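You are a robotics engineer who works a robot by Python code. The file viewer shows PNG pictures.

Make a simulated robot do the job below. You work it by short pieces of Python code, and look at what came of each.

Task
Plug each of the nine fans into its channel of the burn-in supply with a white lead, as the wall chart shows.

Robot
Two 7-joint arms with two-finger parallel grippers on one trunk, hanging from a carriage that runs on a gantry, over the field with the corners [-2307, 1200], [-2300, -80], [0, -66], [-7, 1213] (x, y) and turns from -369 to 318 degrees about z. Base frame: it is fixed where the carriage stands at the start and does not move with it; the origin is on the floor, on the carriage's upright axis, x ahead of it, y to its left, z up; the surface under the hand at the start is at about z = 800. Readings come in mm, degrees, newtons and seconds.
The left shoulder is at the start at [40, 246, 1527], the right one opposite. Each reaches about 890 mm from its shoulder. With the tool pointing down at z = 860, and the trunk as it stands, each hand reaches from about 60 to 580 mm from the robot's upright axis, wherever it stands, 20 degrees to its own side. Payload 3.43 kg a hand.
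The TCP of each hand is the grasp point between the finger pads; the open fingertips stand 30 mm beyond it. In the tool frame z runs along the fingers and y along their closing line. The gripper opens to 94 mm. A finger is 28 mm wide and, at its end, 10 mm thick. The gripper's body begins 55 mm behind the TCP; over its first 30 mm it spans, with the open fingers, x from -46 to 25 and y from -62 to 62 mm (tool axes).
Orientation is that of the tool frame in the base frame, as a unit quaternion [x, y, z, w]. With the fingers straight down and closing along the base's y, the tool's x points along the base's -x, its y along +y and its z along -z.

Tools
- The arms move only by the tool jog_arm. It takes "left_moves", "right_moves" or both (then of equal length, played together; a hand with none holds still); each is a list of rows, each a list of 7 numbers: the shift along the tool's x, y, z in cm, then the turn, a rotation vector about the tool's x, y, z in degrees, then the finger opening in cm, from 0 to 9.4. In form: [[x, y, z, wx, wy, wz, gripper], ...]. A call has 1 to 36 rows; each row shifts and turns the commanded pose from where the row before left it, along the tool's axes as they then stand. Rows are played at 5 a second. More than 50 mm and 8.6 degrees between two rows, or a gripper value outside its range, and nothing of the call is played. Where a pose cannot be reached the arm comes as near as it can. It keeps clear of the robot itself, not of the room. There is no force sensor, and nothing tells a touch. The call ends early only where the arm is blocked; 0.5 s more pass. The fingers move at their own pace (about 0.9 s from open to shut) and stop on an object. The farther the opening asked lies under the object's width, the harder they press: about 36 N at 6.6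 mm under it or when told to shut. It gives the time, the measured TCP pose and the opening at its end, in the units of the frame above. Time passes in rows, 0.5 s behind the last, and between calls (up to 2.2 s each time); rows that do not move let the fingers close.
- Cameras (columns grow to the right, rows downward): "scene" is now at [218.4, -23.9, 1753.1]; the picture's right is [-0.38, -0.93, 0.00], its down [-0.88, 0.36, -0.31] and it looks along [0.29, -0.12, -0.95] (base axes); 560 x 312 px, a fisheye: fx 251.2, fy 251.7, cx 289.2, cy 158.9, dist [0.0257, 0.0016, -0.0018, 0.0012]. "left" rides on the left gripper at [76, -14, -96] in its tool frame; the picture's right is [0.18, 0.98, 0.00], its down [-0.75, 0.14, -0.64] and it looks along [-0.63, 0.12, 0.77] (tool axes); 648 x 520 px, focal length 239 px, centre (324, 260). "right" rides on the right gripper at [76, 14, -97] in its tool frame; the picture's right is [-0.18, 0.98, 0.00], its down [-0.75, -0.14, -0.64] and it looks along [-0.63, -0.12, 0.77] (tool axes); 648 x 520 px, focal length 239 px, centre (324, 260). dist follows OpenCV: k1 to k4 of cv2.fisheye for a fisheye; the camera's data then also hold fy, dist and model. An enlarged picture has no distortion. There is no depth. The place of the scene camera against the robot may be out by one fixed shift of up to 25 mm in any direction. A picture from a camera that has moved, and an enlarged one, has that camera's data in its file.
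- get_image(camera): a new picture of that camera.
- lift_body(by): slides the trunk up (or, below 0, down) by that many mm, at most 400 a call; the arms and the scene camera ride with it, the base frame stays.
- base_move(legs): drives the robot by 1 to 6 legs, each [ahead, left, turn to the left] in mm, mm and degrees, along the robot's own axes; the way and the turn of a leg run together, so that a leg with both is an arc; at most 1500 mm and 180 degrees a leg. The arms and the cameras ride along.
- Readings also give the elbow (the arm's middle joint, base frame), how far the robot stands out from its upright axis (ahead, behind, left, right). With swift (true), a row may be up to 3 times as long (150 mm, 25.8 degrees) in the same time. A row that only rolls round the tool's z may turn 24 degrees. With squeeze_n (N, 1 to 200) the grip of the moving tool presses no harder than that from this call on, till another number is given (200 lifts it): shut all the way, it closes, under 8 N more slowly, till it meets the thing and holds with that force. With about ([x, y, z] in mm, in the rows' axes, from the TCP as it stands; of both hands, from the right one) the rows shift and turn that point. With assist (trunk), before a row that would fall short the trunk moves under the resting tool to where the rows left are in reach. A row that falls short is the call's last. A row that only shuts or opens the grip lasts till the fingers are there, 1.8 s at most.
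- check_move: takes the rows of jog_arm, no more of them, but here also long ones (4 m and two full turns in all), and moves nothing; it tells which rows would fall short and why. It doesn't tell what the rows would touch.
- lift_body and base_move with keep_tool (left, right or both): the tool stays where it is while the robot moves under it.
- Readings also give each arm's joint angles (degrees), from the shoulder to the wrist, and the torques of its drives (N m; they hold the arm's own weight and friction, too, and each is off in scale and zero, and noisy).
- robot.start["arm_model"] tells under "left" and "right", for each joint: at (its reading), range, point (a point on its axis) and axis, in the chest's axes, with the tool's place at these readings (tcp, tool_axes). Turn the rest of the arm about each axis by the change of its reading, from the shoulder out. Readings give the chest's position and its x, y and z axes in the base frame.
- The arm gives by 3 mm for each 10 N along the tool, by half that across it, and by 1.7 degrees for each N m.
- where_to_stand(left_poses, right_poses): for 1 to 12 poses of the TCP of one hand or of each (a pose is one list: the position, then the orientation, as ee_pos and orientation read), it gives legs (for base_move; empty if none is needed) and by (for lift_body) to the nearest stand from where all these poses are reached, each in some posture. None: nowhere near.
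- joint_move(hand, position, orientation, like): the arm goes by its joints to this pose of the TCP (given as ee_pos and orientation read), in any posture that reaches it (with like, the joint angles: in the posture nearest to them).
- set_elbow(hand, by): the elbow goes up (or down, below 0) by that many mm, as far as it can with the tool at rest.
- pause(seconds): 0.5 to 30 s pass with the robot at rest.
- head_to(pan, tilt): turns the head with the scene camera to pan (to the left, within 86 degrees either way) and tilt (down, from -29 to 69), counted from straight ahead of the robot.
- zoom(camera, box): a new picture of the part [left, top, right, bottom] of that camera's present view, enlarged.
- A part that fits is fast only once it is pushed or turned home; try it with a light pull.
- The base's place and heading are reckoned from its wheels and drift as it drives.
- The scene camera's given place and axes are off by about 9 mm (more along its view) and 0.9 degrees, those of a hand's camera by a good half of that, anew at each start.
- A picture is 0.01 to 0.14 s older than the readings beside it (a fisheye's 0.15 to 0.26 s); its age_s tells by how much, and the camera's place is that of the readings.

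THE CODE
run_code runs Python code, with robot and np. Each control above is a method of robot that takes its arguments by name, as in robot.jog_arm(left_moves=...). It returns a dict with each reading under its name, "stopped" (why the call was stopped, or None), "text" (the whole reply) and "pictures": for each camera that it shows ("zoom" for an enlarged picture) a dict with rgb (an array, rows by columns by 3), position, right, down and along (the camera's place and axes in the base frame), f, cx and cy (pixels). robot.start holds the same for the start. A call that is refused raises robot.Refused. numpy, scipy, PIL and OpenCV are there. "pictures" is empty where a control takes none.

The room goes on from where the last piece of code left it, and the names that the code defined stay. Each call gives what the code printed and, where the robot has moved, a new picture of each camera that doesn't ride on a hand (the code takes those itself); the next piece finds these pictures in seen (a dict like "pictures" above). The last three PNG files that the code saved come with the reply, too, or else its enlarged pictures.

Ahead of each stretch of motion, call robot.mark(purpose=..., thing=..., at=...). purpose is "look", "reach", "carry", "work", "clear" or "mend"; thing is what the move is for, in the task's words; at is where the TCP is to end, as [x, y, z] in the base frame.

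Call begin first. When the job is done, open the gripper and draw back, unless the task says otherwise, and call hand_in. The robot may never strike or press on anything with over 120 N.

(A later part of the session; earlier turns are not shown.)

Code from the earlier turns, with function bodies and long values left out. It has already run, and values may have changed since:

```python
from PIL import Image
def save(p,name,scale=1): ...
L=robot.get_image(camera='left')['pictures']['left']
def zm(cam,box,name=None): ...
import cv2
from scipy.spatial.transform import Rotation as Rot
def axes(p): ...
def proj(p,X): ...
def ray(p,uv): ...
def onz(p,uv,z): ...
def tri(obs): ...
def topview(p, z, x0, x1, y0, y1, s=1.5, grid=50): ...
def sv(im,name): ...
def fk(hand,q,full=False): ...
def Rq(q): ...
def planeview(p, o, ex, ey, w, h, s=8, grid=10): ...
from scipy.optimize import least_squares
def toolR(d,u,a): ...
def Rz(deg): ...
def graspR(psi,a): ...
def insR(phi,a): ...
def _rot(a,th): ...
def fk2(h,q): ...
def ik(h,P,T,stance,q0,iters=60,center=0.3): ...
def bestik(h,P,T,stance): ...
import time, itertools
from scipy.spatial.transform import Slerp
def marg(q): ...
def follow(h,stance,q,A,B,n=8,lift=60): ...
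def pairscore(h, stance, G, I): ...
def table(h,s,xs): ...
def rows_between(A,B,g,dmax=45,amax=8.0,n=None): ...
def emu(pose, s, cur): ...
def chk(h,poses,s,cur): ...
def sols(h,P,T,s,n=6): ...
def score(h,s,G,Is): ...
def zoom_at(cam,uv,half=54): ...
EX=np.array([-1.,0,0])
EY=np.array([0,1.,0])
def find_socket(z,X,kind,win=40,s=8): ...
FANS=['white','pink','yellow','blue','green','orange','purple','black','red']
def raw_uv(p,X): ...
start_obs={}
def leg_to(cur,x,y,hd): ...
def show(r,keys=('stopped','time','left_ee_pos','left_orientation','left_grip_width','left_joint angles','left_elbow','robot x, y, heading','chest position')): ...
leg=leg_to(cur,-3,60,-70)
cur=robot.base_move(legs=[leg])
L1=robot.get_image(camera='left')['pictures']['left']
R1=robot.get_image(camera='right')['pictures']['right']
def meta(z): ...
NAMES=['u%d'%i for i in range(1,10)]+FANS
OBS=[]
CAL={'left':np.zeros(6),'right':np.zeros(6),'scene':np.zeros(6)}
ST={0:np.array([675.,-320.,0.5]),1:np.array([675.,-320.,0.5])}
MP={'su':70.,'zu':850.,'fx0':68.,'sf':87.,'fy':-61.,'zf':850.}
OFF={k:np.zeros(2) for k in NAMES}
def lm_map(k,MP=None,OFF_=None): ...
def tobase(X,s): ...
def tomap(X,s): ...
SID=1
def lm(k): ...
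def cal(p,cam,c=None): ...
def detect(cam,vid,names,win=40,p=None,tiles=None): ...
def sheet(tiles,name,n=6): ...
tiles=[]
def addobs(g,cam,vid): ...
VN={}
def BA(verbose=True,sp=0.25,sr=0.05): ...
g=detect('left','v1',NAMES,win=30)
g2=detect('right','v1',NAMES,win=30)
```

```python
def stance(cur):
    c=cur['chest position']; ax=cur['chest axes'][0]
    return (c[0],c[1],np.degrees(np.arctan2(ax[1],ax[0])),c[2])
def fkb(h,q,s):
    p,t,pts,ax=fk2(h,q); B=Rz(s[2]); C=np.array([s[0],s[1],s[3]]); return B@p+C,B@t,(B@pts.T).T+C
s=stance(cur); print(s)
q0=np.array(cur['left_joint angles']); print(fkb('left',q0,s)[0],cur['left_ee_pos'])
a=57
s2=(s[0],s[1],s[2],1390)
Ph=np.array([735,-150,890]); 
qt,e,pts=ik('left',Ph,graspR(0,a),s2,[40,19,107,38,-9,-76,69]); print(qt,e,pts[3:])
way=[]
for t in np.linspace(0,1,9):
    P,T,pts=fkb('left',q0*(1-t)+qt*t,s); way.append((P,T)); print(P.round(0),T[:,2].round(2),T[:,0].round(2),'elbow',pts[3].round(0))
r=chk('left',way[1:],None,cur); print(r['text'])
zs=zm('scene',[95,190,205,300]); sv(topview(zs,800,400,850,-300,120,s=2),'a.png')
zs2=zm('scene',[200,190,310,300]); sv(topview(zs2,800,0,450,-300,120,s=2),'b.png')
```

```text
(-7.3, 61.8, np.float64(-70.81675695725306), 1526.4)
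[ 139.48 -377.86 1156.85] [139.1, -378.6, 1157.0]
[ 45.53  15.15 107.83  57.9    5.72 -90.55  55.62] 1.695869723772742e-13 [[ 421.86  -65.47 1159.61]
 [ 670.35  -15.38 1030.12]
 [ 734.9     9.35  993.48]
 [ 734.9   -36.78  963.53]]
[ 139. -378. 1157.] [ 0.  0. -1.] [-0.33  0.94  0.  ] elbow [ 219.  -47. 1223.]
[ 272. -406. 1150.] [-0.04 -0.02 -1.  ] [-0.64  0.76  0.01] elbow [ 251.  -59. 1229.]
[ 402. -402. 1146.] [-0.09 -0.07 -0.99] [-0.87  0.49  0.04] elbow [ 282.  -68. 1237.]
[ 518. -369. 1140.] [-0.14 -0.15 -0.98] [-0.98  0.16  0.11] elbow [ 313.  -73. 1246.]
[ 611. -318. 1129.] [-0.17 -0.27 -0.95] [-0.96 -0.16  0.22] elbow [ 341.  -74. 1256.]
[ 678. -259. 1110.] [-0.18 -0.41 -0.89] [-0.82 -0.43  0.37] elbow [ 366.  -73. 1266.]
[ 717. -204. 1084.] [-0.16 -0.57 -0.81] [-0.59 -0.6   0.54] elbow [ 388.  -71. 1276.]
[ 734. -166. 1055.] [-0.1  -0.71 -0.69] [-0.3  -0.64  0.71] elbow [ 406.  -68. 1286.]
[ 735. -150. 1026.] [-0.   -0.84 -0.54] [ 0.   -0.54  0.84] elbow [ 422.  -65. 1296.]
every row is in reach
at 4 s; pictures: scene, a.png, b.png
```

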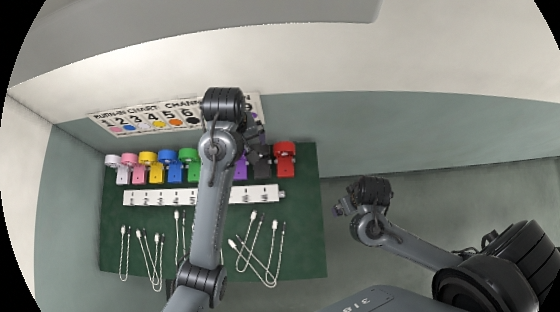

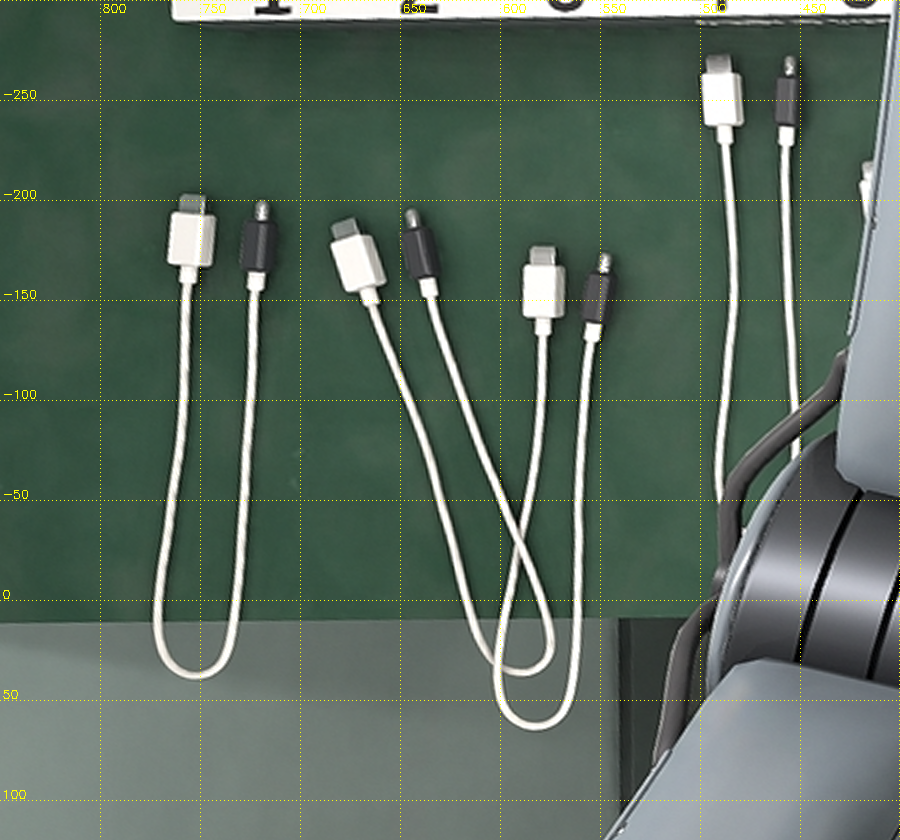

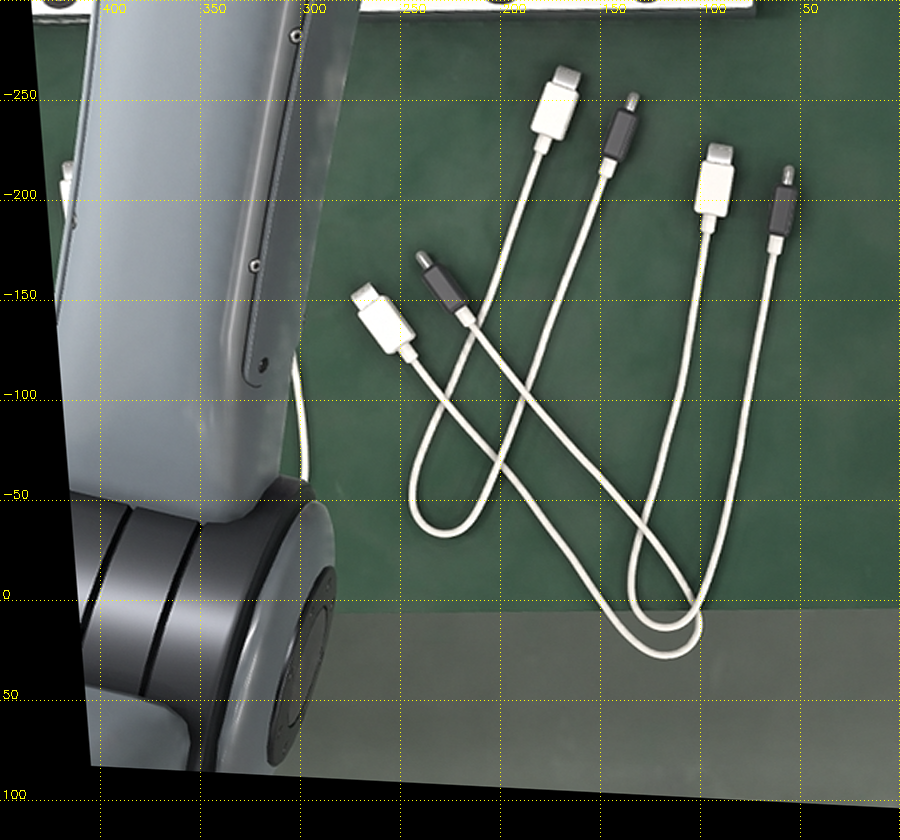

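```python
from scipy.interpolate import PchipInterpolator
from scipy.spatial.transform import RotationSpline
def pose(cur,h='left'): return np.array(cur[h+'_ee_pos'],float),Rq(cur[h+'_orientation'])
def path_rows(A,ways,g0,g1,dmax=42,amax=7.5,ease=True,smooth=True):
    Ps=np.array([A[0]]+[w[0] for w in ways],float); Ts=[A[1]]+[w[1] for w in ways]
    c=[0]
    for i in range(len(ways)):
        c.append(c[-1]+max(np.linalg.norm(Ps[i+1]-Ps[i])/dmax,np.degrees(Rot.from_matrix(Ts[i].T@Ts[i+1]).magnitude())/amax,1e-3))
    c=np.array(c)
    fP=PchipInterpolator(c,Ps) if (smooth and len(c)>2) else (lambda t: np.array([np.interp(t,c,Ps[:,j]) for j in range(3)]))
    fR=Slerp(c,Rot.from_matrix(Ts))
    n=max(1,int(np.ceil(c[-1])))
    while True:
        w=np.ones(n+(1 if (ease and n>=3) else 0))
        if ease and n>=3: w[0]=w[-1]=0.5
        ts=np.minimum(np.cumsum(w)/w.sum()*c[-1],c[-1]); rows=[];P,T=Ps[0],Ts[0];ok=True;pl=[]
        for t in ts:
            Pn,Tn=fP(t),fR(t).as_matrix(); d=T.T@(Pn-P); rv=np.degrees(Rot.from_matrix(T.T@Tn).as_rotvec())
            if np.linalg.norm(d)>49.5 or np.linalg.norm(rv)>8.5: ok=False;break
            rows.append([float(v) for v in np.r_[d/10,rv,g1]]); P,T=Pn,Tn; pl.append((Pn,Tn))
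        if ok: return rows,pl
        n+=1
CMD=None; GRIP=9.4
def go(ways,g=None,extra=0,check=True,quiet=False,frm=None,**kw):
    global cur,CMD,GRIP
    g=GRIP if g is None else g
    A=frm or CMD or pose(cur)
    pk={k:kw.pop(k) for k in ('dmax','amax','ease','smooth') if k in kw}
    rows,pl=path_rows(A,ways,GRIP,g,**pk)
    rows+=[[0.]*6+[g]]*extra
    assert len(rows)<=36,len(rows)
    if check:
        t=robot.check_move(left_moves=rows)['text']
        if 'every row is in reach' not in t: print('NOT MOVED:',t); return False
    r=robot.jog_arm(left_moves=rows,**kw); cur=r; GRIP=g
    CMD=(np.asarray(ways[-1][0],float),ways[-1][1])
    P,T=pose(r)
    if not quiet: print('rows',len(rows),'t',r['time'],'stopped',r['stopped'],'pos',P,'err',P-CMD[0],np.degrees(Rot.from_matrix(T@CMD[1].T).as_rotvec()),'grip',r['left_grip_width'],'q',r['left_joint angles'],'chest z',r['chest position'][2])
    if r['stopped']: print(r['text'][:400]); CMD=None
    return True
NV=1
def look(names=NAMES,win=30,fit=True,name='l.png'):
    global NV,LP
    NV+=1; LP=robot.get_image(camera='left')['pictures']['left']
    g=detect('left','v%03d'%NV,names,win=win,p=LP)
    print({k:v[2][:2].round(1).tolist() for k,v in g.items()})
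    addobs(g,'left','v%03d'%NV)
    if name: save(LP,name,1.5)
    if fit and g: BA()
    return g
robot.mark(purpose='reach',thing='white lead at the far end',at=[735,-150,890])
go(way[1:6],g=2.6)
g=look(win=40)
```

```text
rows 16 t 7.2 stopped None pos [ 676.9 -258.4 1111.3] err [-0.71  0.15  1.12] [-0.06  0.31  0.27] grip 26.0 q [36.1, 8.1, 48.8, 68.9, 31.2, -100.2, 25.7] chest z 1526.4
{'u1': [9.8, -5.5], 'u2': [9.8, -5.5], 'u3': [9.6, -5.4], 'u4': [9.5, -5.3], 'white': [9.6, -5.7], 'pink': [9.6, -5.6], 'yellow': [9.6, -5.5], 'blue': [9.4, -5.5]}
cost 17.3 n 98 rms mm 0.036 max 0.11 ('v0', 'left') white
left [ 4.42  4.21  7.15 -0.25 -0.16 -0.35] +- [1.74 1.65 2.58 0.08 0.12 0.13]
right [-2.42 -4.78 -6.42 -0.47  0.48 -0.07] +- [2.82 1.84 2.66 0.1  0.12 0.14]
ST [ 675.03 -317.59    0.37] +- [1.88 1.69 0.17]
{'su': (np.float64(70.62), np.float64(0.37)), 'zu': (np.float64(840.17), np.float64(3.24)), 'fx0': (np.float64(80.57), np.float64(0.51)), 'sf': (np.float64(90.77), np.float64(0.48)), 'fy': (np.float64(-73.53), np.float64(0.41)), 'zf': (np.float64(826.1), np.float64(3.29))}
view noise [0.02 0.04 0.1  0.01 0.02 0.02] last [-0.02  0.01  0.02  0.    0.02 -0.01]
at 7 s; pictures: scene, l.png
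```

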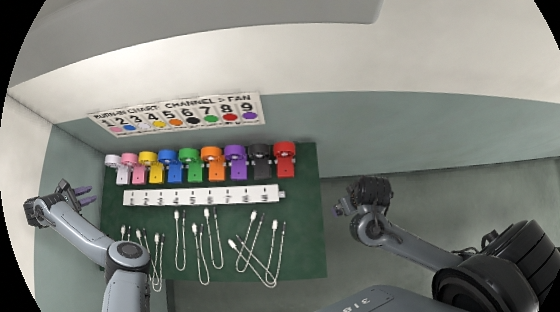

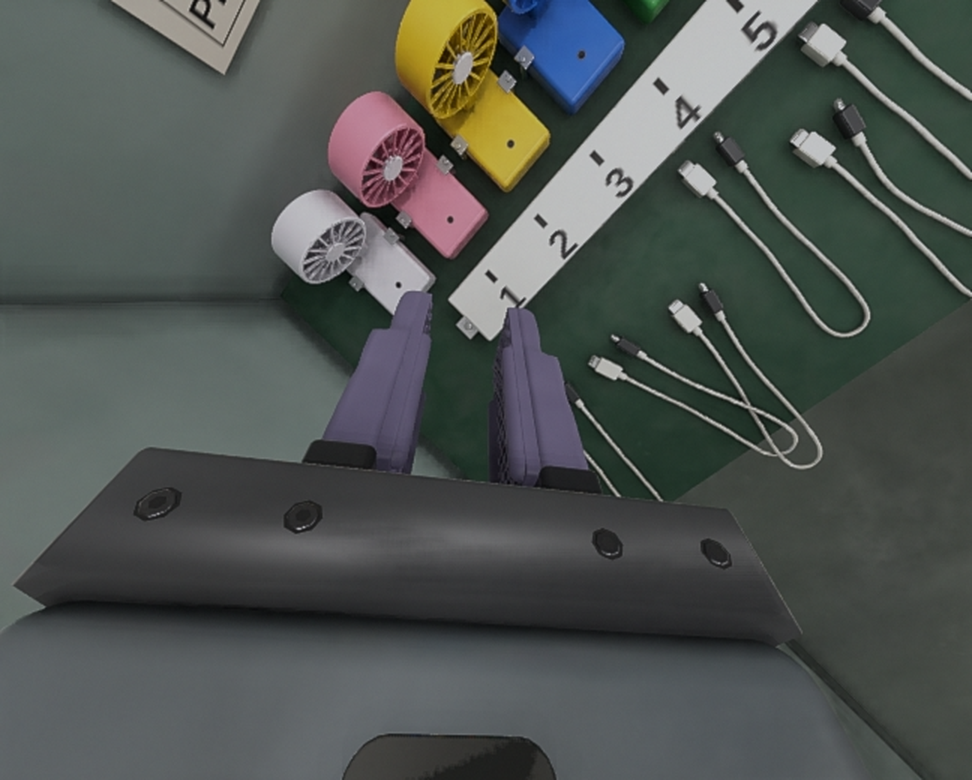

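```python
z=zm('left',[460,240,568,327],'a.png')
go(way[6:9])
g=look(win=30)
```

```text
rows 10 t 9.7 stopped None pos [ 734.7 -148.7 1027.3] err [-0.3  1.3  0.9] [-0.12 -0.14  0.08] grip 26.0 q [47.2, 18.8, 105.1, 53.2, 35.9, -88.7, 28.7] chest z 1526.4
{'u1': [-1.0, 3.0], 'u2': [-0.7, 3.1], 'u3': [-0.6, 3.1], 'u4': [-0.2, 3.2], 'u5': [-0.1, 3.3], 'u6': [0.1, 3.3], 'u7': [0.3, 3.4], 'u8': [0.4, 3.4], 'white': [-1.3, 3.0], 'pink': [-1.0, 3.1], 'yellow': [-0.7, 3.2], 'blue': [-0.5, 3.3], 'green': [-0.3, 3.3], 'orange': [-0.1, 3.3], 'purple': [0.0, 3.4]}
cost 22.6 n 128 rms mm 0.043 max 0.13 ('v0', 'left') white
left [ 6.34  1.87  9.31 -0.22 -0.12 -0.37] +- [1.37 0.8  1.58 0.07 0.06 0.07]
right [ 0.92 -5.96 -4.38 -0.47  0.51 -0.1 ] +- [2.01 1.2  1.66 0.1  0.08 0.09]
ST [ 672.72 -317.08    0.32] +- [1.12 1.38 0.08]
{'su': (np.float64(70.15), np.float64(0.26)), 'zu': (np.float64(839.71), np.float64(2.44)), 'fx0': (np.float64(80.1), np.float64(0.39)), 'sf': (np.float64(90.18), np.float64(0.34)), 'fy': (np.float64(-73.07), np.float64(0.29)), 'zf': (np.float64(825.76), np.float64(2.5))}
view noise [0.12 0.11 0.18 0.01 0.04 0.03] last [-0.02  0.01  0.02  0.01  0.02 -0.01]
at 10 s; pictures: scene, a.png, l.png
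```

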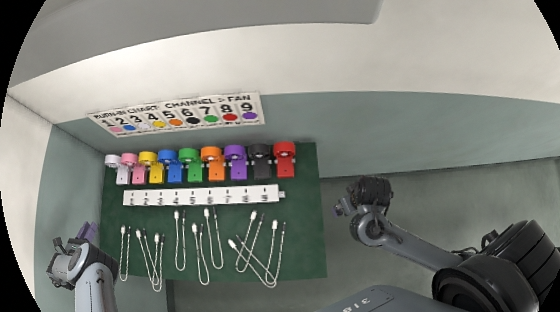

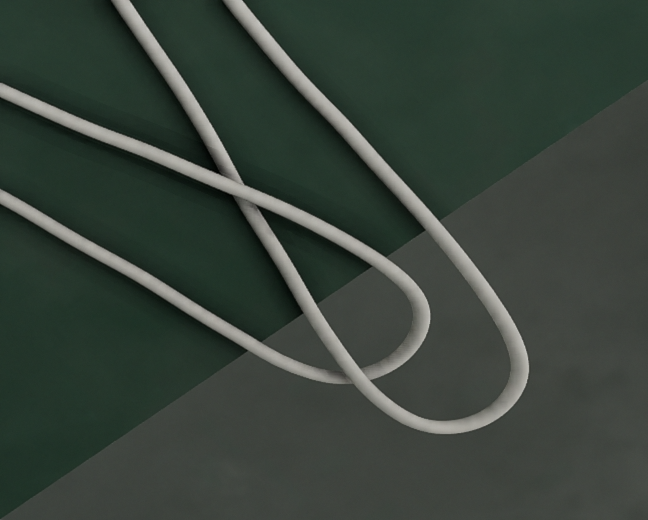

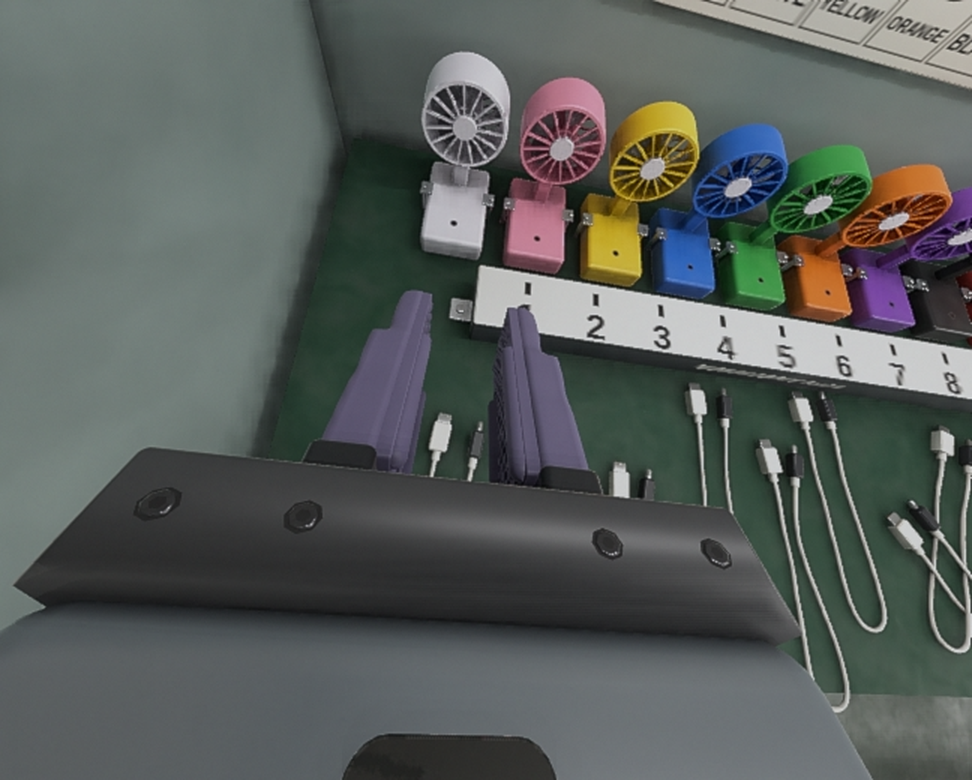

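```python
def zoomX(X,half=54,cam='left'):
    p=cal(robot.get_image(camera=cam)['pictures'][cam],cam)
    return cal(zoom_at(cam,proj(p,X),half),cam)
Za=zoomX([720,-175,805]); save(Za,'a.png')
cur=robot.lift_body(by=-136); CMD=None; show(cur)
g=look(win=30)
Zb=zoomX([725,-175,805]); save(Zb,'b.png',1.5)
```

```text
{'stopped': None, 'time': 11.9, 'left_ee_pos': [735.6, -150.5, 890.8], 'left_orientation': [-0.62, 0.622, -0.337, -0.338], 'left_grip_width': 26.0, 'left_joint angles': [47.1, 18.8, 105.2, 53.1, 35.2, -88.6, 29.3], 'left_elbow': [441.4, -59.7, 1173.5], 'robot x, y, heading': [-8.0, 57.0, -70.7], 'chest position': [-7.3, 60.6, 1390.8]}
{'u1': [0.2, 2.0], 'u2': [0.5, 2.2], 'u3': [0.7, 2.3], 'u4': [1.3, 2.5], 'white': [0.2, 1.8], 'pink': [0.3, 2.0], 'yellow': [0.7, 2.4], 'blue': [1.2, 2.7], 'green': [1.9, 2.9]}
cost 35.3 n 146 rms mm 0.049 max 0.19 ('v0', 'left') white
left [ 6.37  1.   10.31 -0.15 -0.14 -0.32] +- [0.89 0.59 1.42 0.06 0.05 0.06]
right [ 1.   -6.29 -3.03 -0.47  0.49 -0.08] +- [1.36 0.9  1.47 0.1  0.08 0.08]
ST [ 672.68 -317.14    0.35] +- [0.73 0.92 0.07]
{'su': (np.float64(70.14), np.float64(0.16)), 'zu': (np.float64(838.58), np.float64(1.63)), 'fx0': (np.float64(80.21), np.float64(0.27)), 'sf': (np.float64(90.18), np.float64(0.2)), 'fy': (np.float64(-73.06), np.float64(0.19)), 'zf': (np.float64(824.58), np.float64(1.65))}
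view noise [0.17 0.35 0.26 0.05 0.05 0.03] last [-0.04  0.01  0.03  0.01  0.02 -0.01]
at 12 s; pictures: scene, a.png, l.png, b.png
```

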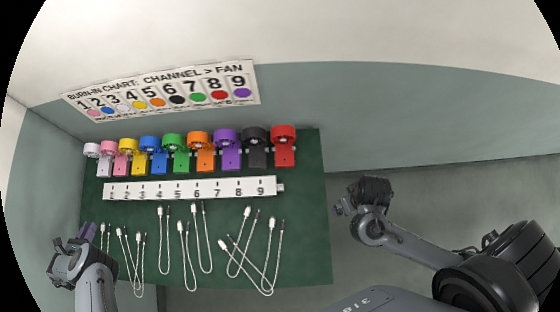

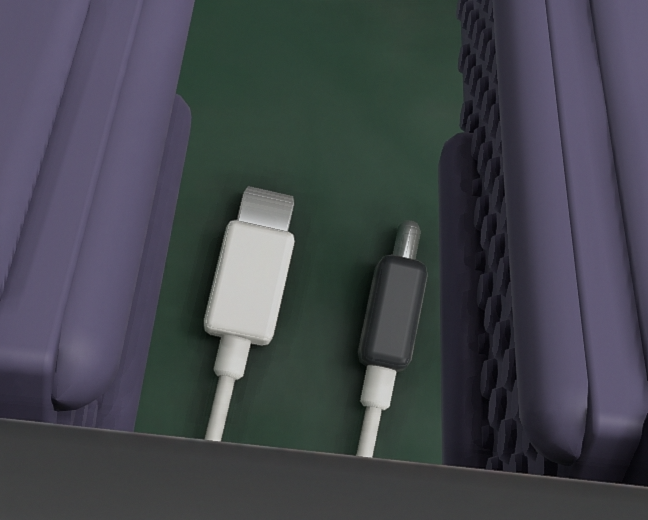

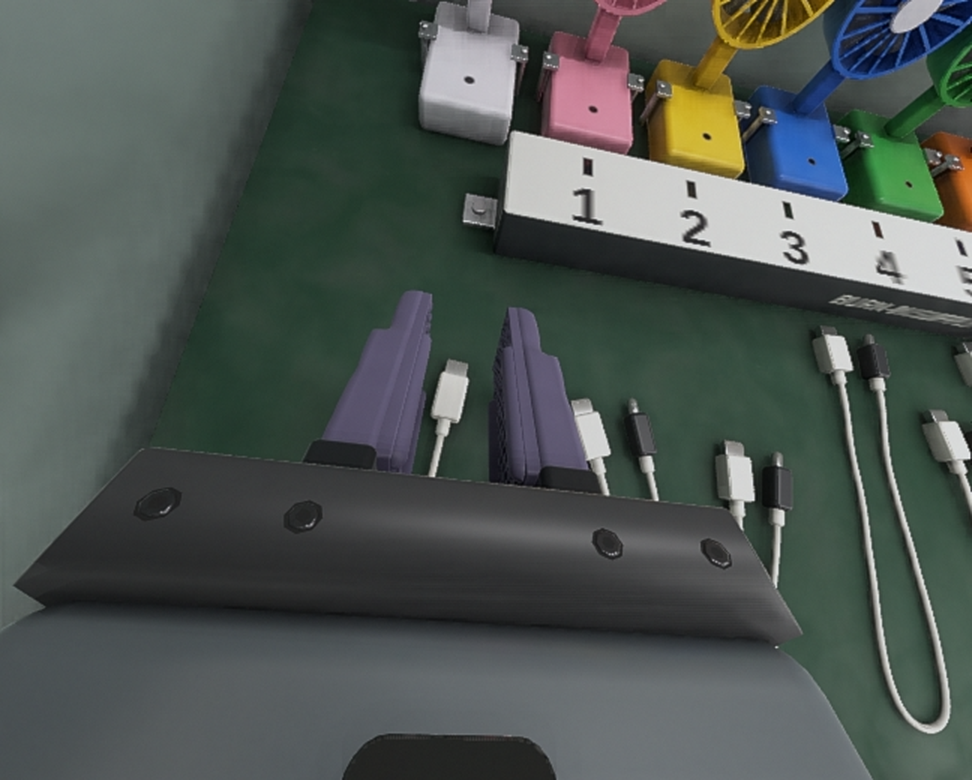

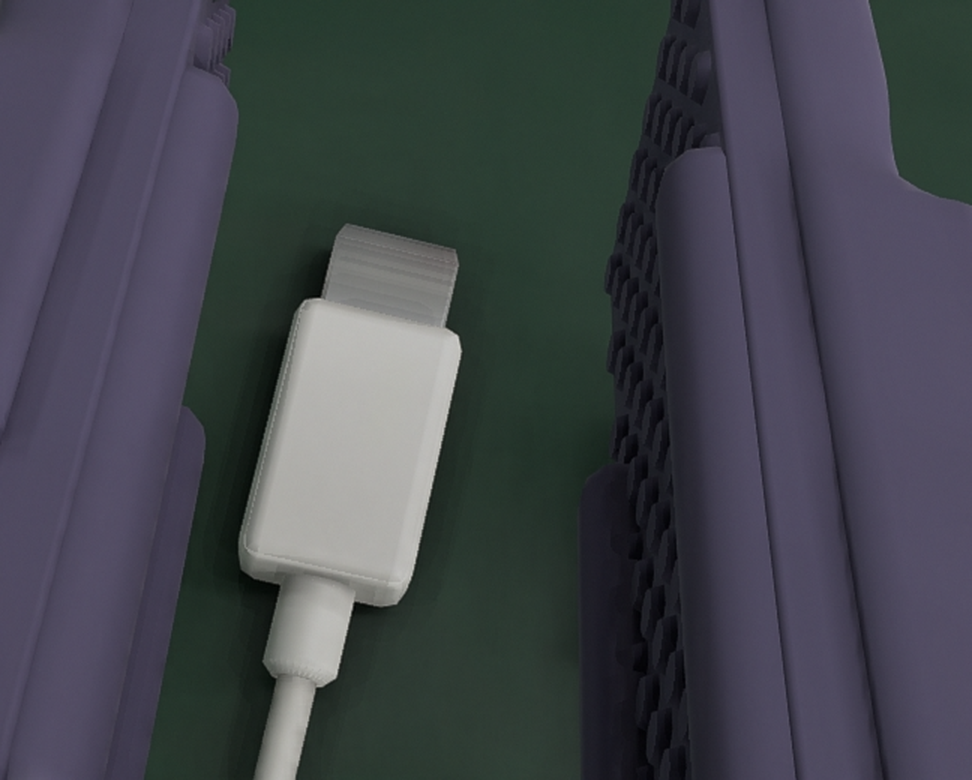

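```python
P,T=pose(cur)
Zf=zoomX(P+T@[14,0,15],half=90)
im1=planeview(Zf,P+T@[14,0,10],T[:,1],-T[:,2],70,70,s=10,grid=5)
Lc=cal(L,'left'); P0_,T0_=pose(robot.start)
ims=[planeview(Lc,P0_+T0_[:,1]*sg*47.1,T0_[:,0],-T0_[:,2],50,70,s=10) for sg in (-1,1)]
sv(np.clip(np.hstack([im1]+ims)*1.6,0,255).astype(np.uint8),'a.png')
ims=[planeview(z,[735,-175,zz],EX,EY,50,70,s=10,grid=5) for z in (Za,Zb) for zz in (808,)]
sv(np.hstack(ims),'b.png')
```

```text
at 12 s; pictures: a.png, b.png
```

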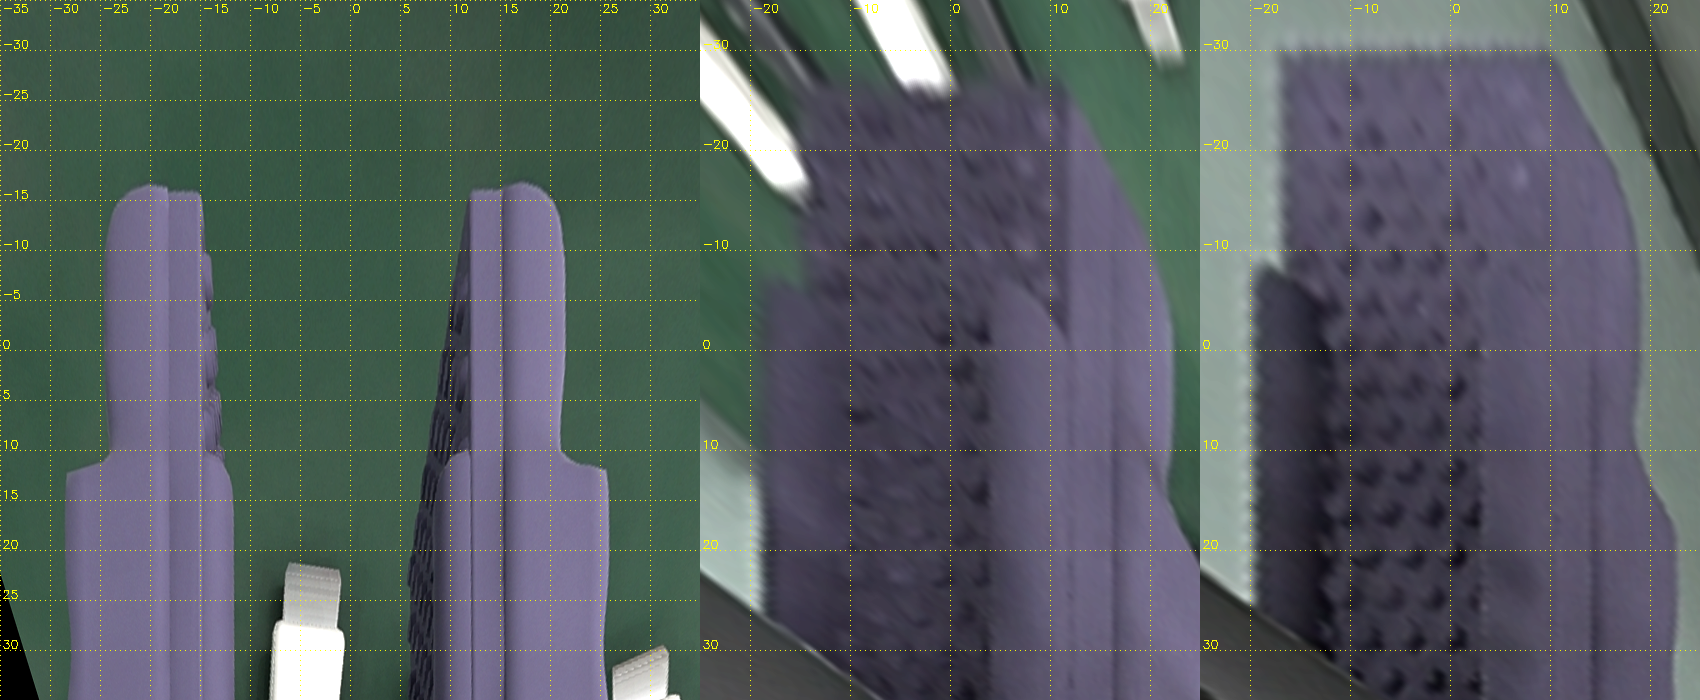

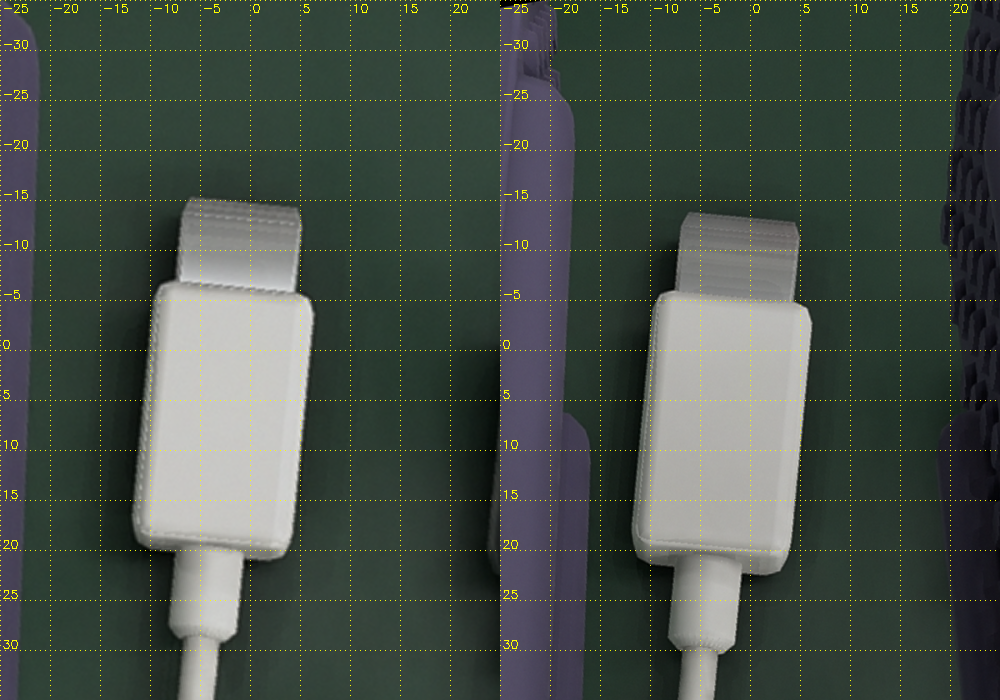

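```python
Zf2=zoomX(P+T@[0,0,20],half=54)
save(Zf2,'a.png',2)
def toolcam(p,P,T):
    q=dict(p); q['position']=T.T@(np.asarray(p['position'])-P)
    for k in ('right','down','along'): q[k]=T.T@np.asarray(p[k])
    return q
tc=toolcam(Zf2,P,T); print(meta(tc))
for y in (-13,13):
    for x in (-14,14): print((x,y),2*proj(tc,[x,y,30]))
Lt=toolcam(Lc,P0_,T0_)
im=Image.fromarray(L['rgb']); 
c1=im.crop((190,170,240,250)).resize((600,960),Image.BICUBIC); c2=im.crop((370,200,420,280)).resize((600,960),Image.BICUBIC)
sv(np.clip(np.hstack([np.array(c1),np.array(c2)])*1.6,0,255).astype(np.uint8),'b.png')
for y in (-47.1,47.1):
    for x in (-14,14): print((x,y),proj(Lt,[x,y,30]))
```

```text
{'position': array([ 70.42,  -6.49, -90.87]), 'right': array([ 0.18,  0.98, -0.  ]), 'down': array([-0.76,  0.14, -0.64]), 'along': array([-0.63,  0.12,  0.77]), 'f': 1427.9, 'cx': 395.7, 'cy': 448.3, 'age_s': 0.021}
(-14, -13) [361.46 610.54]
(14, -13) [415.99  97.58]
(-14, 13) [862.74 686.02]
(14, 13) [983.64 195.2 ]
(-14, -47.1) [228.07 224.98]
(14, -47.1) [224.15 178.29]
(-14, 47.1) [382.55 248.11]
(14, 47.1) [399.55 208.5 ]
at 12 s; pictures: a.png, b.png
```

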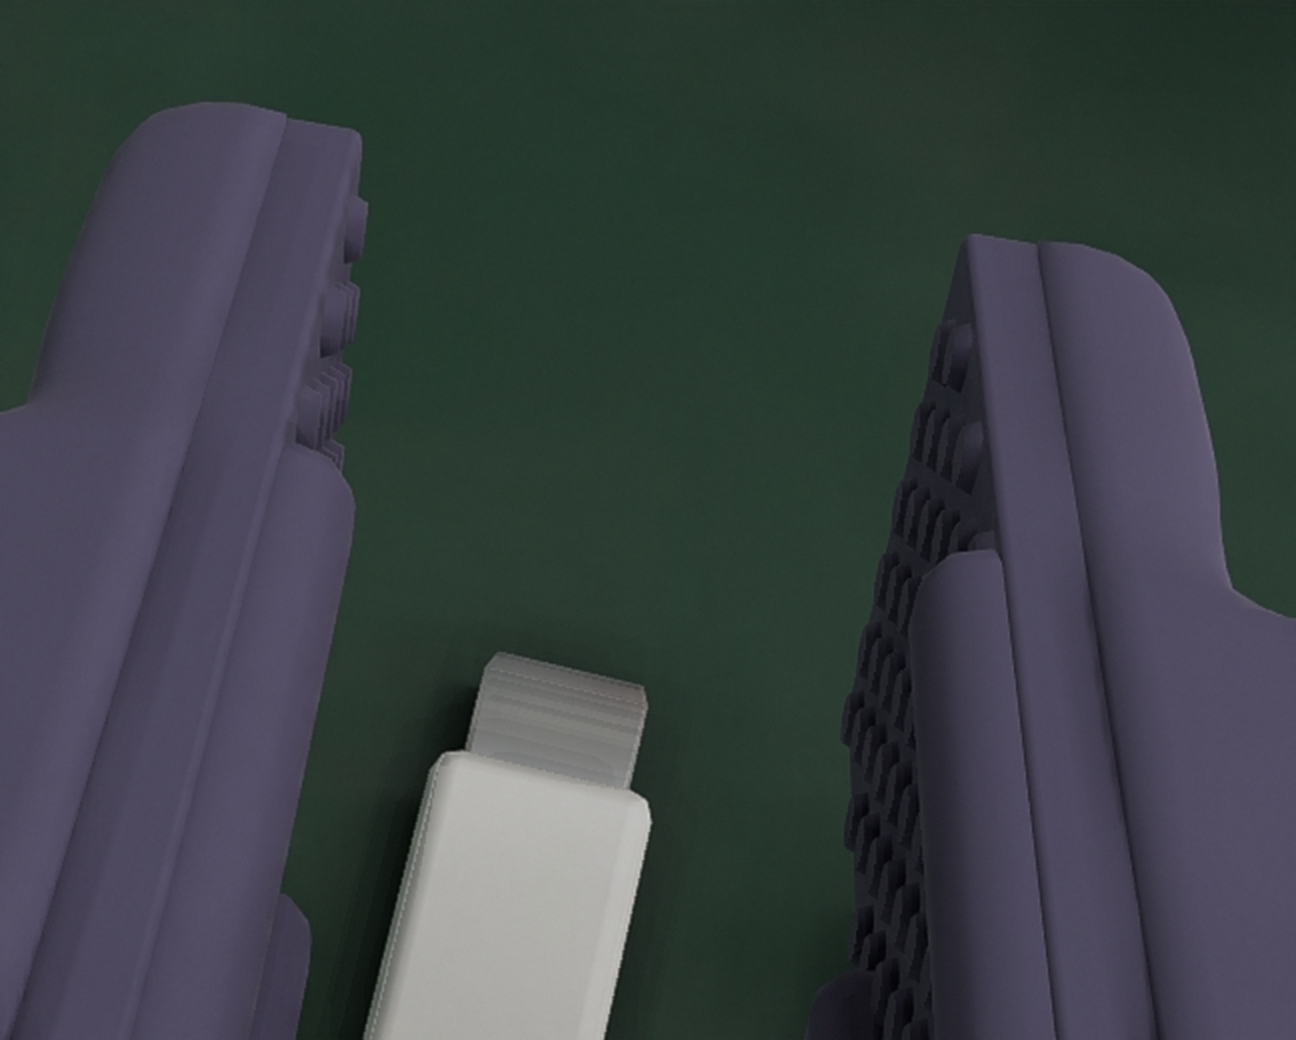

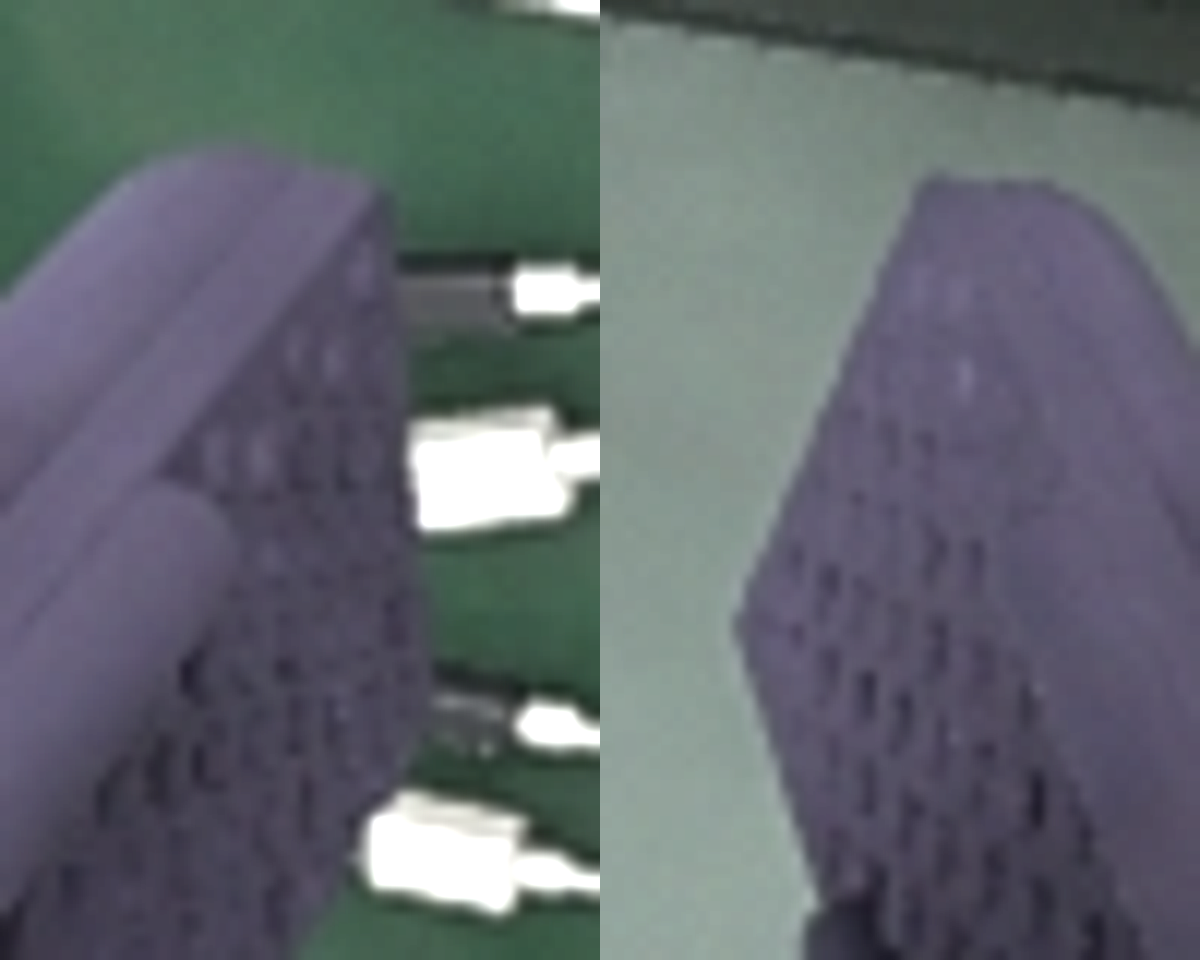

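```python
Zf2raw=zoom_at('left',proj(cal(LP,'left'),P+T@[0,0,20]),54)
FO=[(meta(Zf2raw),P,T,26.0,1,-1,(181,65.5)),(meta(Zf2raw),P,T,26.0,1,1,(485,116.5))]
for sx,sy,uv in ((1,-1,(222.1,185.2)),(-1,-1,(226.4,228.8)),(1,1,(397.1,214.75)),(-1,1,(381.25,252.3))): FO.append((meta(L),P0_,T0_,94.2,sx,sy,uv))
def fingerfit():
    def f(x):
        out=[]
        for m,P_,T_,w,sx,sy,uv in FO:
            c=cal(m,'left'); X=P_+T_@np.array([x[0]+sx*x[3],x[1]+sy*(w/2+x[4]),x[2]])
            out+=list((proj(c,X)-uv)/m['f']*1430/(1 if m['f']>500 else 2))
        return out
    r=least_squares(f,[0,0,30,14,0]); print('finger centre x,y, tip z, half width, pad offset',r.x,'res',np.array(r.fun).round(1)); return r.x
FG=fingerfit()
```

```text
finger centre x,y, tip z, half width, pad offset [-4.12 -0.9  32.36 14.57  1.35] res [ 1.4  4.1  1.7  4.8 -1.2 -8.5 -1.3  0.4 -0.6 -7.7 -3.5 -1.8]
at 12 s; pictures: 158_zoom.png
```

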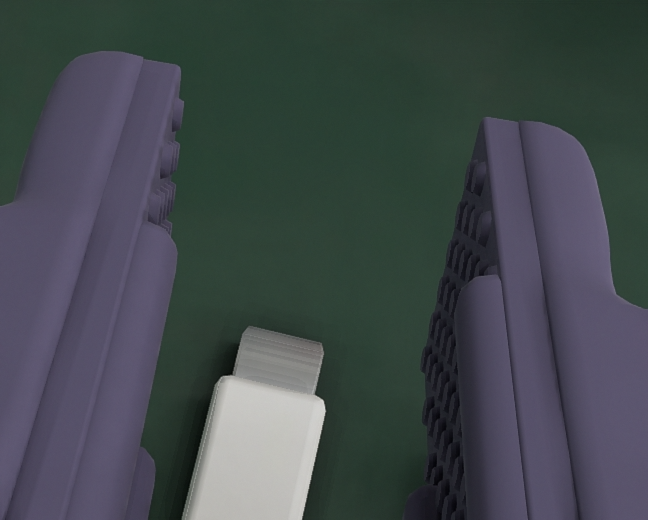

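```python
r=robot.get_image(camera='left'); print(r['text']); print([k for k in r])
p=r['pictures']['left']; print(meta(p))
tc=toolcam(p,P,T); print(tc['position'],np.array(tc['right']).round(4).tolist(),np.array(tc['along']).round(4).tolist())
tc=toolcam(L,P0_,T0_); print(tc['position'],np.array(tc['right']).round(4).tolist(),np.array(tc['along']).round(4).tolist())
tc=toolcam(L1,np.array([139.1, -378.6, 1157.0]),Rq([0.58, 0.815, 0.0, 0.0])); print(tc['position'],np.array(tc['right']).round(4).tolist(),np.array(tc['along']).round(4).tolist())
for v,Pm,i in (('v002',[676.9,-258.4,1111.3],5),('v003',[734.7,-148.7,1027.3],8)):
    m=[o[4] for o in OBS if o[0]==(v,'left')][0]
    tc=toolcam(m,np.array(Pm),way[i][1]); tc2=toolcam(m,way[i][0],way[i][1]); print(v,tc['position'],'vs commanded',tc2['position'],np.array(tc['right']).round(4).tolist(),np.array(tc['along']).round(4).tolist())
print(robot.get_image(camera='right')['pictures']['right']['position'],cur['right_ee_pos'],cur['right_orientation'])
```

```text
taken
['stopped', 'text', 'taken', 'pictures']
{'position': array([ 749.8, -109.8, 1008.4]), 'right': array([-0.98, -0.1 ,  0.15]), 'down': array([-0.14,  0.95, -0.28]), 'along': array([-0.12, -0.3 , -0.95]), 'f': 238.9, 'cx': 324.0, 'cy': 260.0, 'age_s': 0.021}
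[ 76.51 -14.08 -98.16] [0.1845, 0.9828, 0.0046] [-0.6321, 0.1151, 0.7663]
[ 74.59 -13.8  -97.05] [0.185, 0.9828, 0.0013] [-0.6336, 0.1183, 0.7646]
[ 76.41 -13.72 -97.4 ] [0.1863, 0.9826, 0.0001] [-0.6316, 0.1196, 0.766]
v002 [ 75.78 -16.05 -96.24] vs commanded [ 76.71 -15.84 -97.17] [0.1901, 0.9818, -0.0001] [-0.6277, 0.1216, 0.7689]
v003 [ 77.78 -14.2  -94.87] vs commanded [ 77.83 -13.9  -96.45] [0.1822, 0.9833, -0.0007] [-0.6311, 0.1175, 0.7668]
[-168.  -145.9  992. ] [-155.7, -223.4, 894.2] [0.581, 0.814, 0.0, 0.001]
at 12 s; pictures: none, as the robot has not moved
```

```python
_r=np.array([0.1853,0.9827,0.0]); _a=np.array([-0.6315,0.1188,0.7662]); _r/=np.linalg.norm(_r); _a-=_r*(_r@_a); _a/=np.linalg.norm(_a)
MA=np.array([_r,np.cross(_a,_r),_a]); MPOS=np.array([76.2,-14.0,-97.0])
def campose(p):
    # tool pose from a raw left picture's data
    A=axes(p); U,_,Vt=np.linalg.svd(A); A=U@Vt
    T=A.T@MA; return np.asarray(p['position'],float)-T@MPOS,T
FO=[(m,)+campose(m)+(w,sx,sy,uv) for m,_,_,w,sx,sy,uv in FO]
FG=fingerfit()
print(campose(LP))
# ---- plug models, frame: origin at centre of the body's front face, d forward, w across, u up
DIM={'u':dict(W=16.,H=9.,L=26.,mw=12.,mh=4.5,ml=9.,r=1.5),'b':dict(W=10.,H=10.,L=26.,mw=5.5,mh=5.5,ml=9.,r=1.5)}
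def rbox(lo,hi,r):
    lo=np.array(lo,float)+r;hi=np.array(hi,float)-r
    dirs=np.array([v for v in itertools.product((-1,-.41,0,.41,1),repeat=3) if max(map(abs,v))==1]); dirs/=np.linalg.norm(dirs,axis=1)[:,None]
    pts=[]
    for sg in itertools.product((0,1),repeat=3):
        c=np.where(sg,hi,lo); m=(dirs*(np.array(sg)*2-1)>=0).all(1); pts.append(c+r*dirs[m])
    return np.vstack(pts)
def plug_parts(kind,D=None):
    D=D or DIM[kind]
    body=rbox([-D['L'],-D['W']/2,-D['H']/2],[0,D['W']/2,D['H']/2],D['r'])
    an=np.linspace(0,2*np.pi,24,endpoint=False)
    if kind=='u':
        metal=np.array([[x,sy*(D['mw']/2-c),sz*(D['mh']/2-c)] for x,c in ((0,0),(D['ml']-1.5,0),(D['ml'],0.8)) for sy in (-1,1) for sz in (-1,1)])
    else:
        metal=np.array([[x,(D['mw']/2-c)*np.cos(t),(D['mw']/2-c)*np.sin(t)] for x,c in ((0,0),(D['ml']-2,0),(D['ml'],1.2)) for t in an])
    boot=np.array([[x,3.4*np.cos(t),3.4*np.sin(t)] for x in (-D['L'],-D['L']-8) for t in an])
    return body,metal,boot
def plugR(yaw,pitch=0,roll=0):
    # yaw: 0 = pointing to -y, positive toward +x ; columns d,w,u
    return Rz(yaw-90)@Rot.from_euler('YX',[pitch,roll],degrees=True).as_matrix()
def overlay(z,kind,X,Rp,D=None,sc=1.5,im=None,col=(255,0,0)):
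    if im is None: im=cv2.resize(z['rgb'],None,fx=sc,fy=sc,interpolation=cv2.INTER_CUBIC)
    for part in plug_parts(kind,D):
        uv=proj(z,X+part@Rp.T)*sc-0.5; h=cv2.convexHull(uv.astype(np.float32))
        cv2.polylines(im,[(h*16).astype(np.int32)],True,col,1,cv2.LINE_AA,4)
    return im
Za=cal(Za,'left',np.zeros(6))
def recal(z,vid):
    m=[o[4] for o in OBS if o[0]==(vid,'left')][0]; q=dict(z)
    for k in ('position','right','down','along'): q[k]=m[k]
    return cal(q,'left',CAL['left']+VN[(vid,'left')])
Za=recal(Za,'v003'); Zb=recal(Zb,'v004')
# corners of the metal tip and body picked by eye
for nm,ua,ub in (('tip L',(247,187),(347/1.5,224/1.5)),('tip R',(293,196),(457/1.5,249/1.5)),('front L',(234,221),(312/1.5,299/1.5)),('boot end',(228,376),(297/1.5,678/1.5))):
    print(nm,tri([(Za,ua),(Zb,ub)]))
```

```text
finger centre x,y, tip z, half width, pad offset [-1.89 -0.52 30.97 13.73  1.  ] res [-0.3  0.2 -0.4  0.6  0.8 -0.8 -0.3  0.9  0.8 -0.8  0.1 -1. ]
(array([ 736.19, -149.67,  891.62]), array([[-0.  , -1.  ,  0.  ],
       [-0.54, -0.  , -0.84],
       [ 0.84, -0.  , -0.54]]))
tip L (array([ 741.08, -190.97,  803.68]), [0.16, 0.16])
tip R (array([ 730.1 , -190.37,  802.95]), [0.12, 0.12])
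front L (array([ 743.2 , -182.12,  805.59]), [0.05, 0.05])
boot end (array([ 739.72, -147.7 ,  796.07]), [0.03, 0.03])
at 12 s; pictures: none, as the robot has not moved
```

```python
from scipy.ndimage import map_coordinates, gaussian_filter1d
def finger_hulls(z,w):
    P_,T_=z['tool']; hs=[]
    for sy in (-1,1):
        for (z0,z1,y0,y1) in ((0,FG[2],-0.3,11.5),(-55,1,-2.2,15)):
            pts=np.array([[FG[0]+sx*(FG[3]+.3),FG[1]+sy*(w/2+yy),zz] for sx in (-1,1) for yy in (y0,y1) for zz in (z0,z1)])
            hs.append(cv2.convexHull(proj(z,P_+pts@T_.T).astype(np.float32)))
    return hs
def contour_samples(z,kind,X,Rp,D,step=5,parts=(0,1),w=None):
    ps=plug_parts(kind,D); uvs=[proj(z,X+p@Rp.T) for p in ps]
    hulls=[cv2.convexHull(u.astype(np.float32)) for u in uvs]
    occ=finger_hulls(z,w) if (w is not None and 'tool' in z) else []
    out=[]
    for pi in parts:
        idx=cv2.convexHull(uvs[pi].astype(np.float32),returnPoints=False).ravel(); cen=uvs[pi][idx].mean(0); acc=0
        for i,j in zip(idx,np.roll(idx,-1)):
            A_,B_=uvs[pi][i],uvs[pi][j]; ln=np.linalg.norm(B_-A_)
            if ln<1e-6: continue
            n=np.array([B_[1]-A_[1],A_[0]-B_[0]])/ln
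            if n@(A_-cen)<0: n=-n
            t=acc
            while t<ln:
                q=A_+(B_-A_)*t/ln; qq=(float(q[0]),float(q[1]))
                ok=6<q[0]<z['rgb'].shape[1]-6 and 6<q[1]<z['rgb'].shape[0]-6
                for k,h in enumerate(hulls):
                    if k!=pi and cv2.pointPolygonTest(h,qq,True)>-2 and not (pi==0 and k==1): ok=False
                for h in occ:
                    if cv2.pointPolygonTest(h,qq,True)>-3: ok=False
                if ok: out.append((pi,i,j,t/ln,q,n))
                t+=step
            acc=t-ln
    return out
def edge_search(z,S,k):
    if 'feat' not in z:
        I=cv2.GaussianBlur(z['rgb'].astype(np.float32),(0,0),0.8); s_=I.sum(2)+30
        z['feat']=np.dstack([np.sqrt(I.mean(2)+4)*14,(I[...,1]-I[...,0])/s_*500,(I[...,1]-I[...,2])/s_*500])
    ts=np.arange(-k,k+.01,.5); Q=np.array([s[4] for s in S]);N=np.array([s[5] for s in S])
    pts=Q[:,None]+ts[None,:,None]*N[:,None]-.5
    pr=np.stack([map_coordinates(z['feat'][...,c],[pts[...,1],pts[...,0]],order=1,mode='nearest') for c in range(3)],-1)
    gm=np.linalg.norm(gaussian_filter1d(pr,1.5,axis=1,order=1),axis=2)
    b=(gm*np.exp(-.5*(ts/(k*1.0))**2)).argmax(1); st_=gm[np.arange(len(S)),b]
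    return Q+ts[b][:,None]*N,N,np.clip(st_/3,0,1)
def fit_generic(items,x0,prior,ks=(14,9,6,4,3),verbose=False):
    # items: list of (z,kind,fn(x)->(X,Rp,D),w)
    x=np.array(x0,float)
    for k in ks:
        data=[]
        for z,kind,fn,w in items:
            X,Rp,D=fn(x); S=contour_samples(z,kind,X,Rp,D,w=w)
            if len(S)<3: data.append(None); continue
            E,N,W=edge_search(z,S,k); data.append((np.array([s[0] for s in S]),np.array([s[1] for s in S]),np.array([s[2] for s in S]),np.array([s[3] for s in S]),E,N,W))
        def res(x):
            out=[]
            for (z,kind,fn,w),dd in zip(items,data):
                if dd is None: continue
                X,Rp,D=fn(x); ps=plug_parts(kind,D); off=np.array([0,len(ps[0])]); al=np.vstack(ps[:2]); pi,i,j,t,E,N,W=dd
                uv=proj(z,X+al@Rp.T); q=uv[off[pi]+i]*(1-t[:,None])+uv[off[pi]+j]*t[:,None]
                out.append(((q-E)*N).sum(1)*W)
            return np.concatenate(out)
        def allres(x):
            r=res(x); c=max(1.0,k/4); return np.r_[np.sign(r)*np.sqrt(c*c*np.log1p((r/c)**2)),prior(x)]
        r=least_squares(allres,x,x_scale=1.0,diff_step=None); x=r.x
    rr=res(x); sd=np.sqrt(np.diag(np.linalg.pinv(r.jac.T@r.jac)))
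    return x,float(np.median(np.abs(rr))),len(rr),sd
def zoomT(X,half=54):
    p=robot.get_image(camera='left')['pictures']['left']; z=zoom_at('left',proj(cal(p,'left'),X),half)
    zc=cal(z,'left'); zc['tool']=campose(p); return zc
sv(np.hstack([topview(cal(LP,'left'),803,430,780,-300,-100,s=4,grid=20)]),'a.png')
```

```text
at 12 s; pictures: a.png
```

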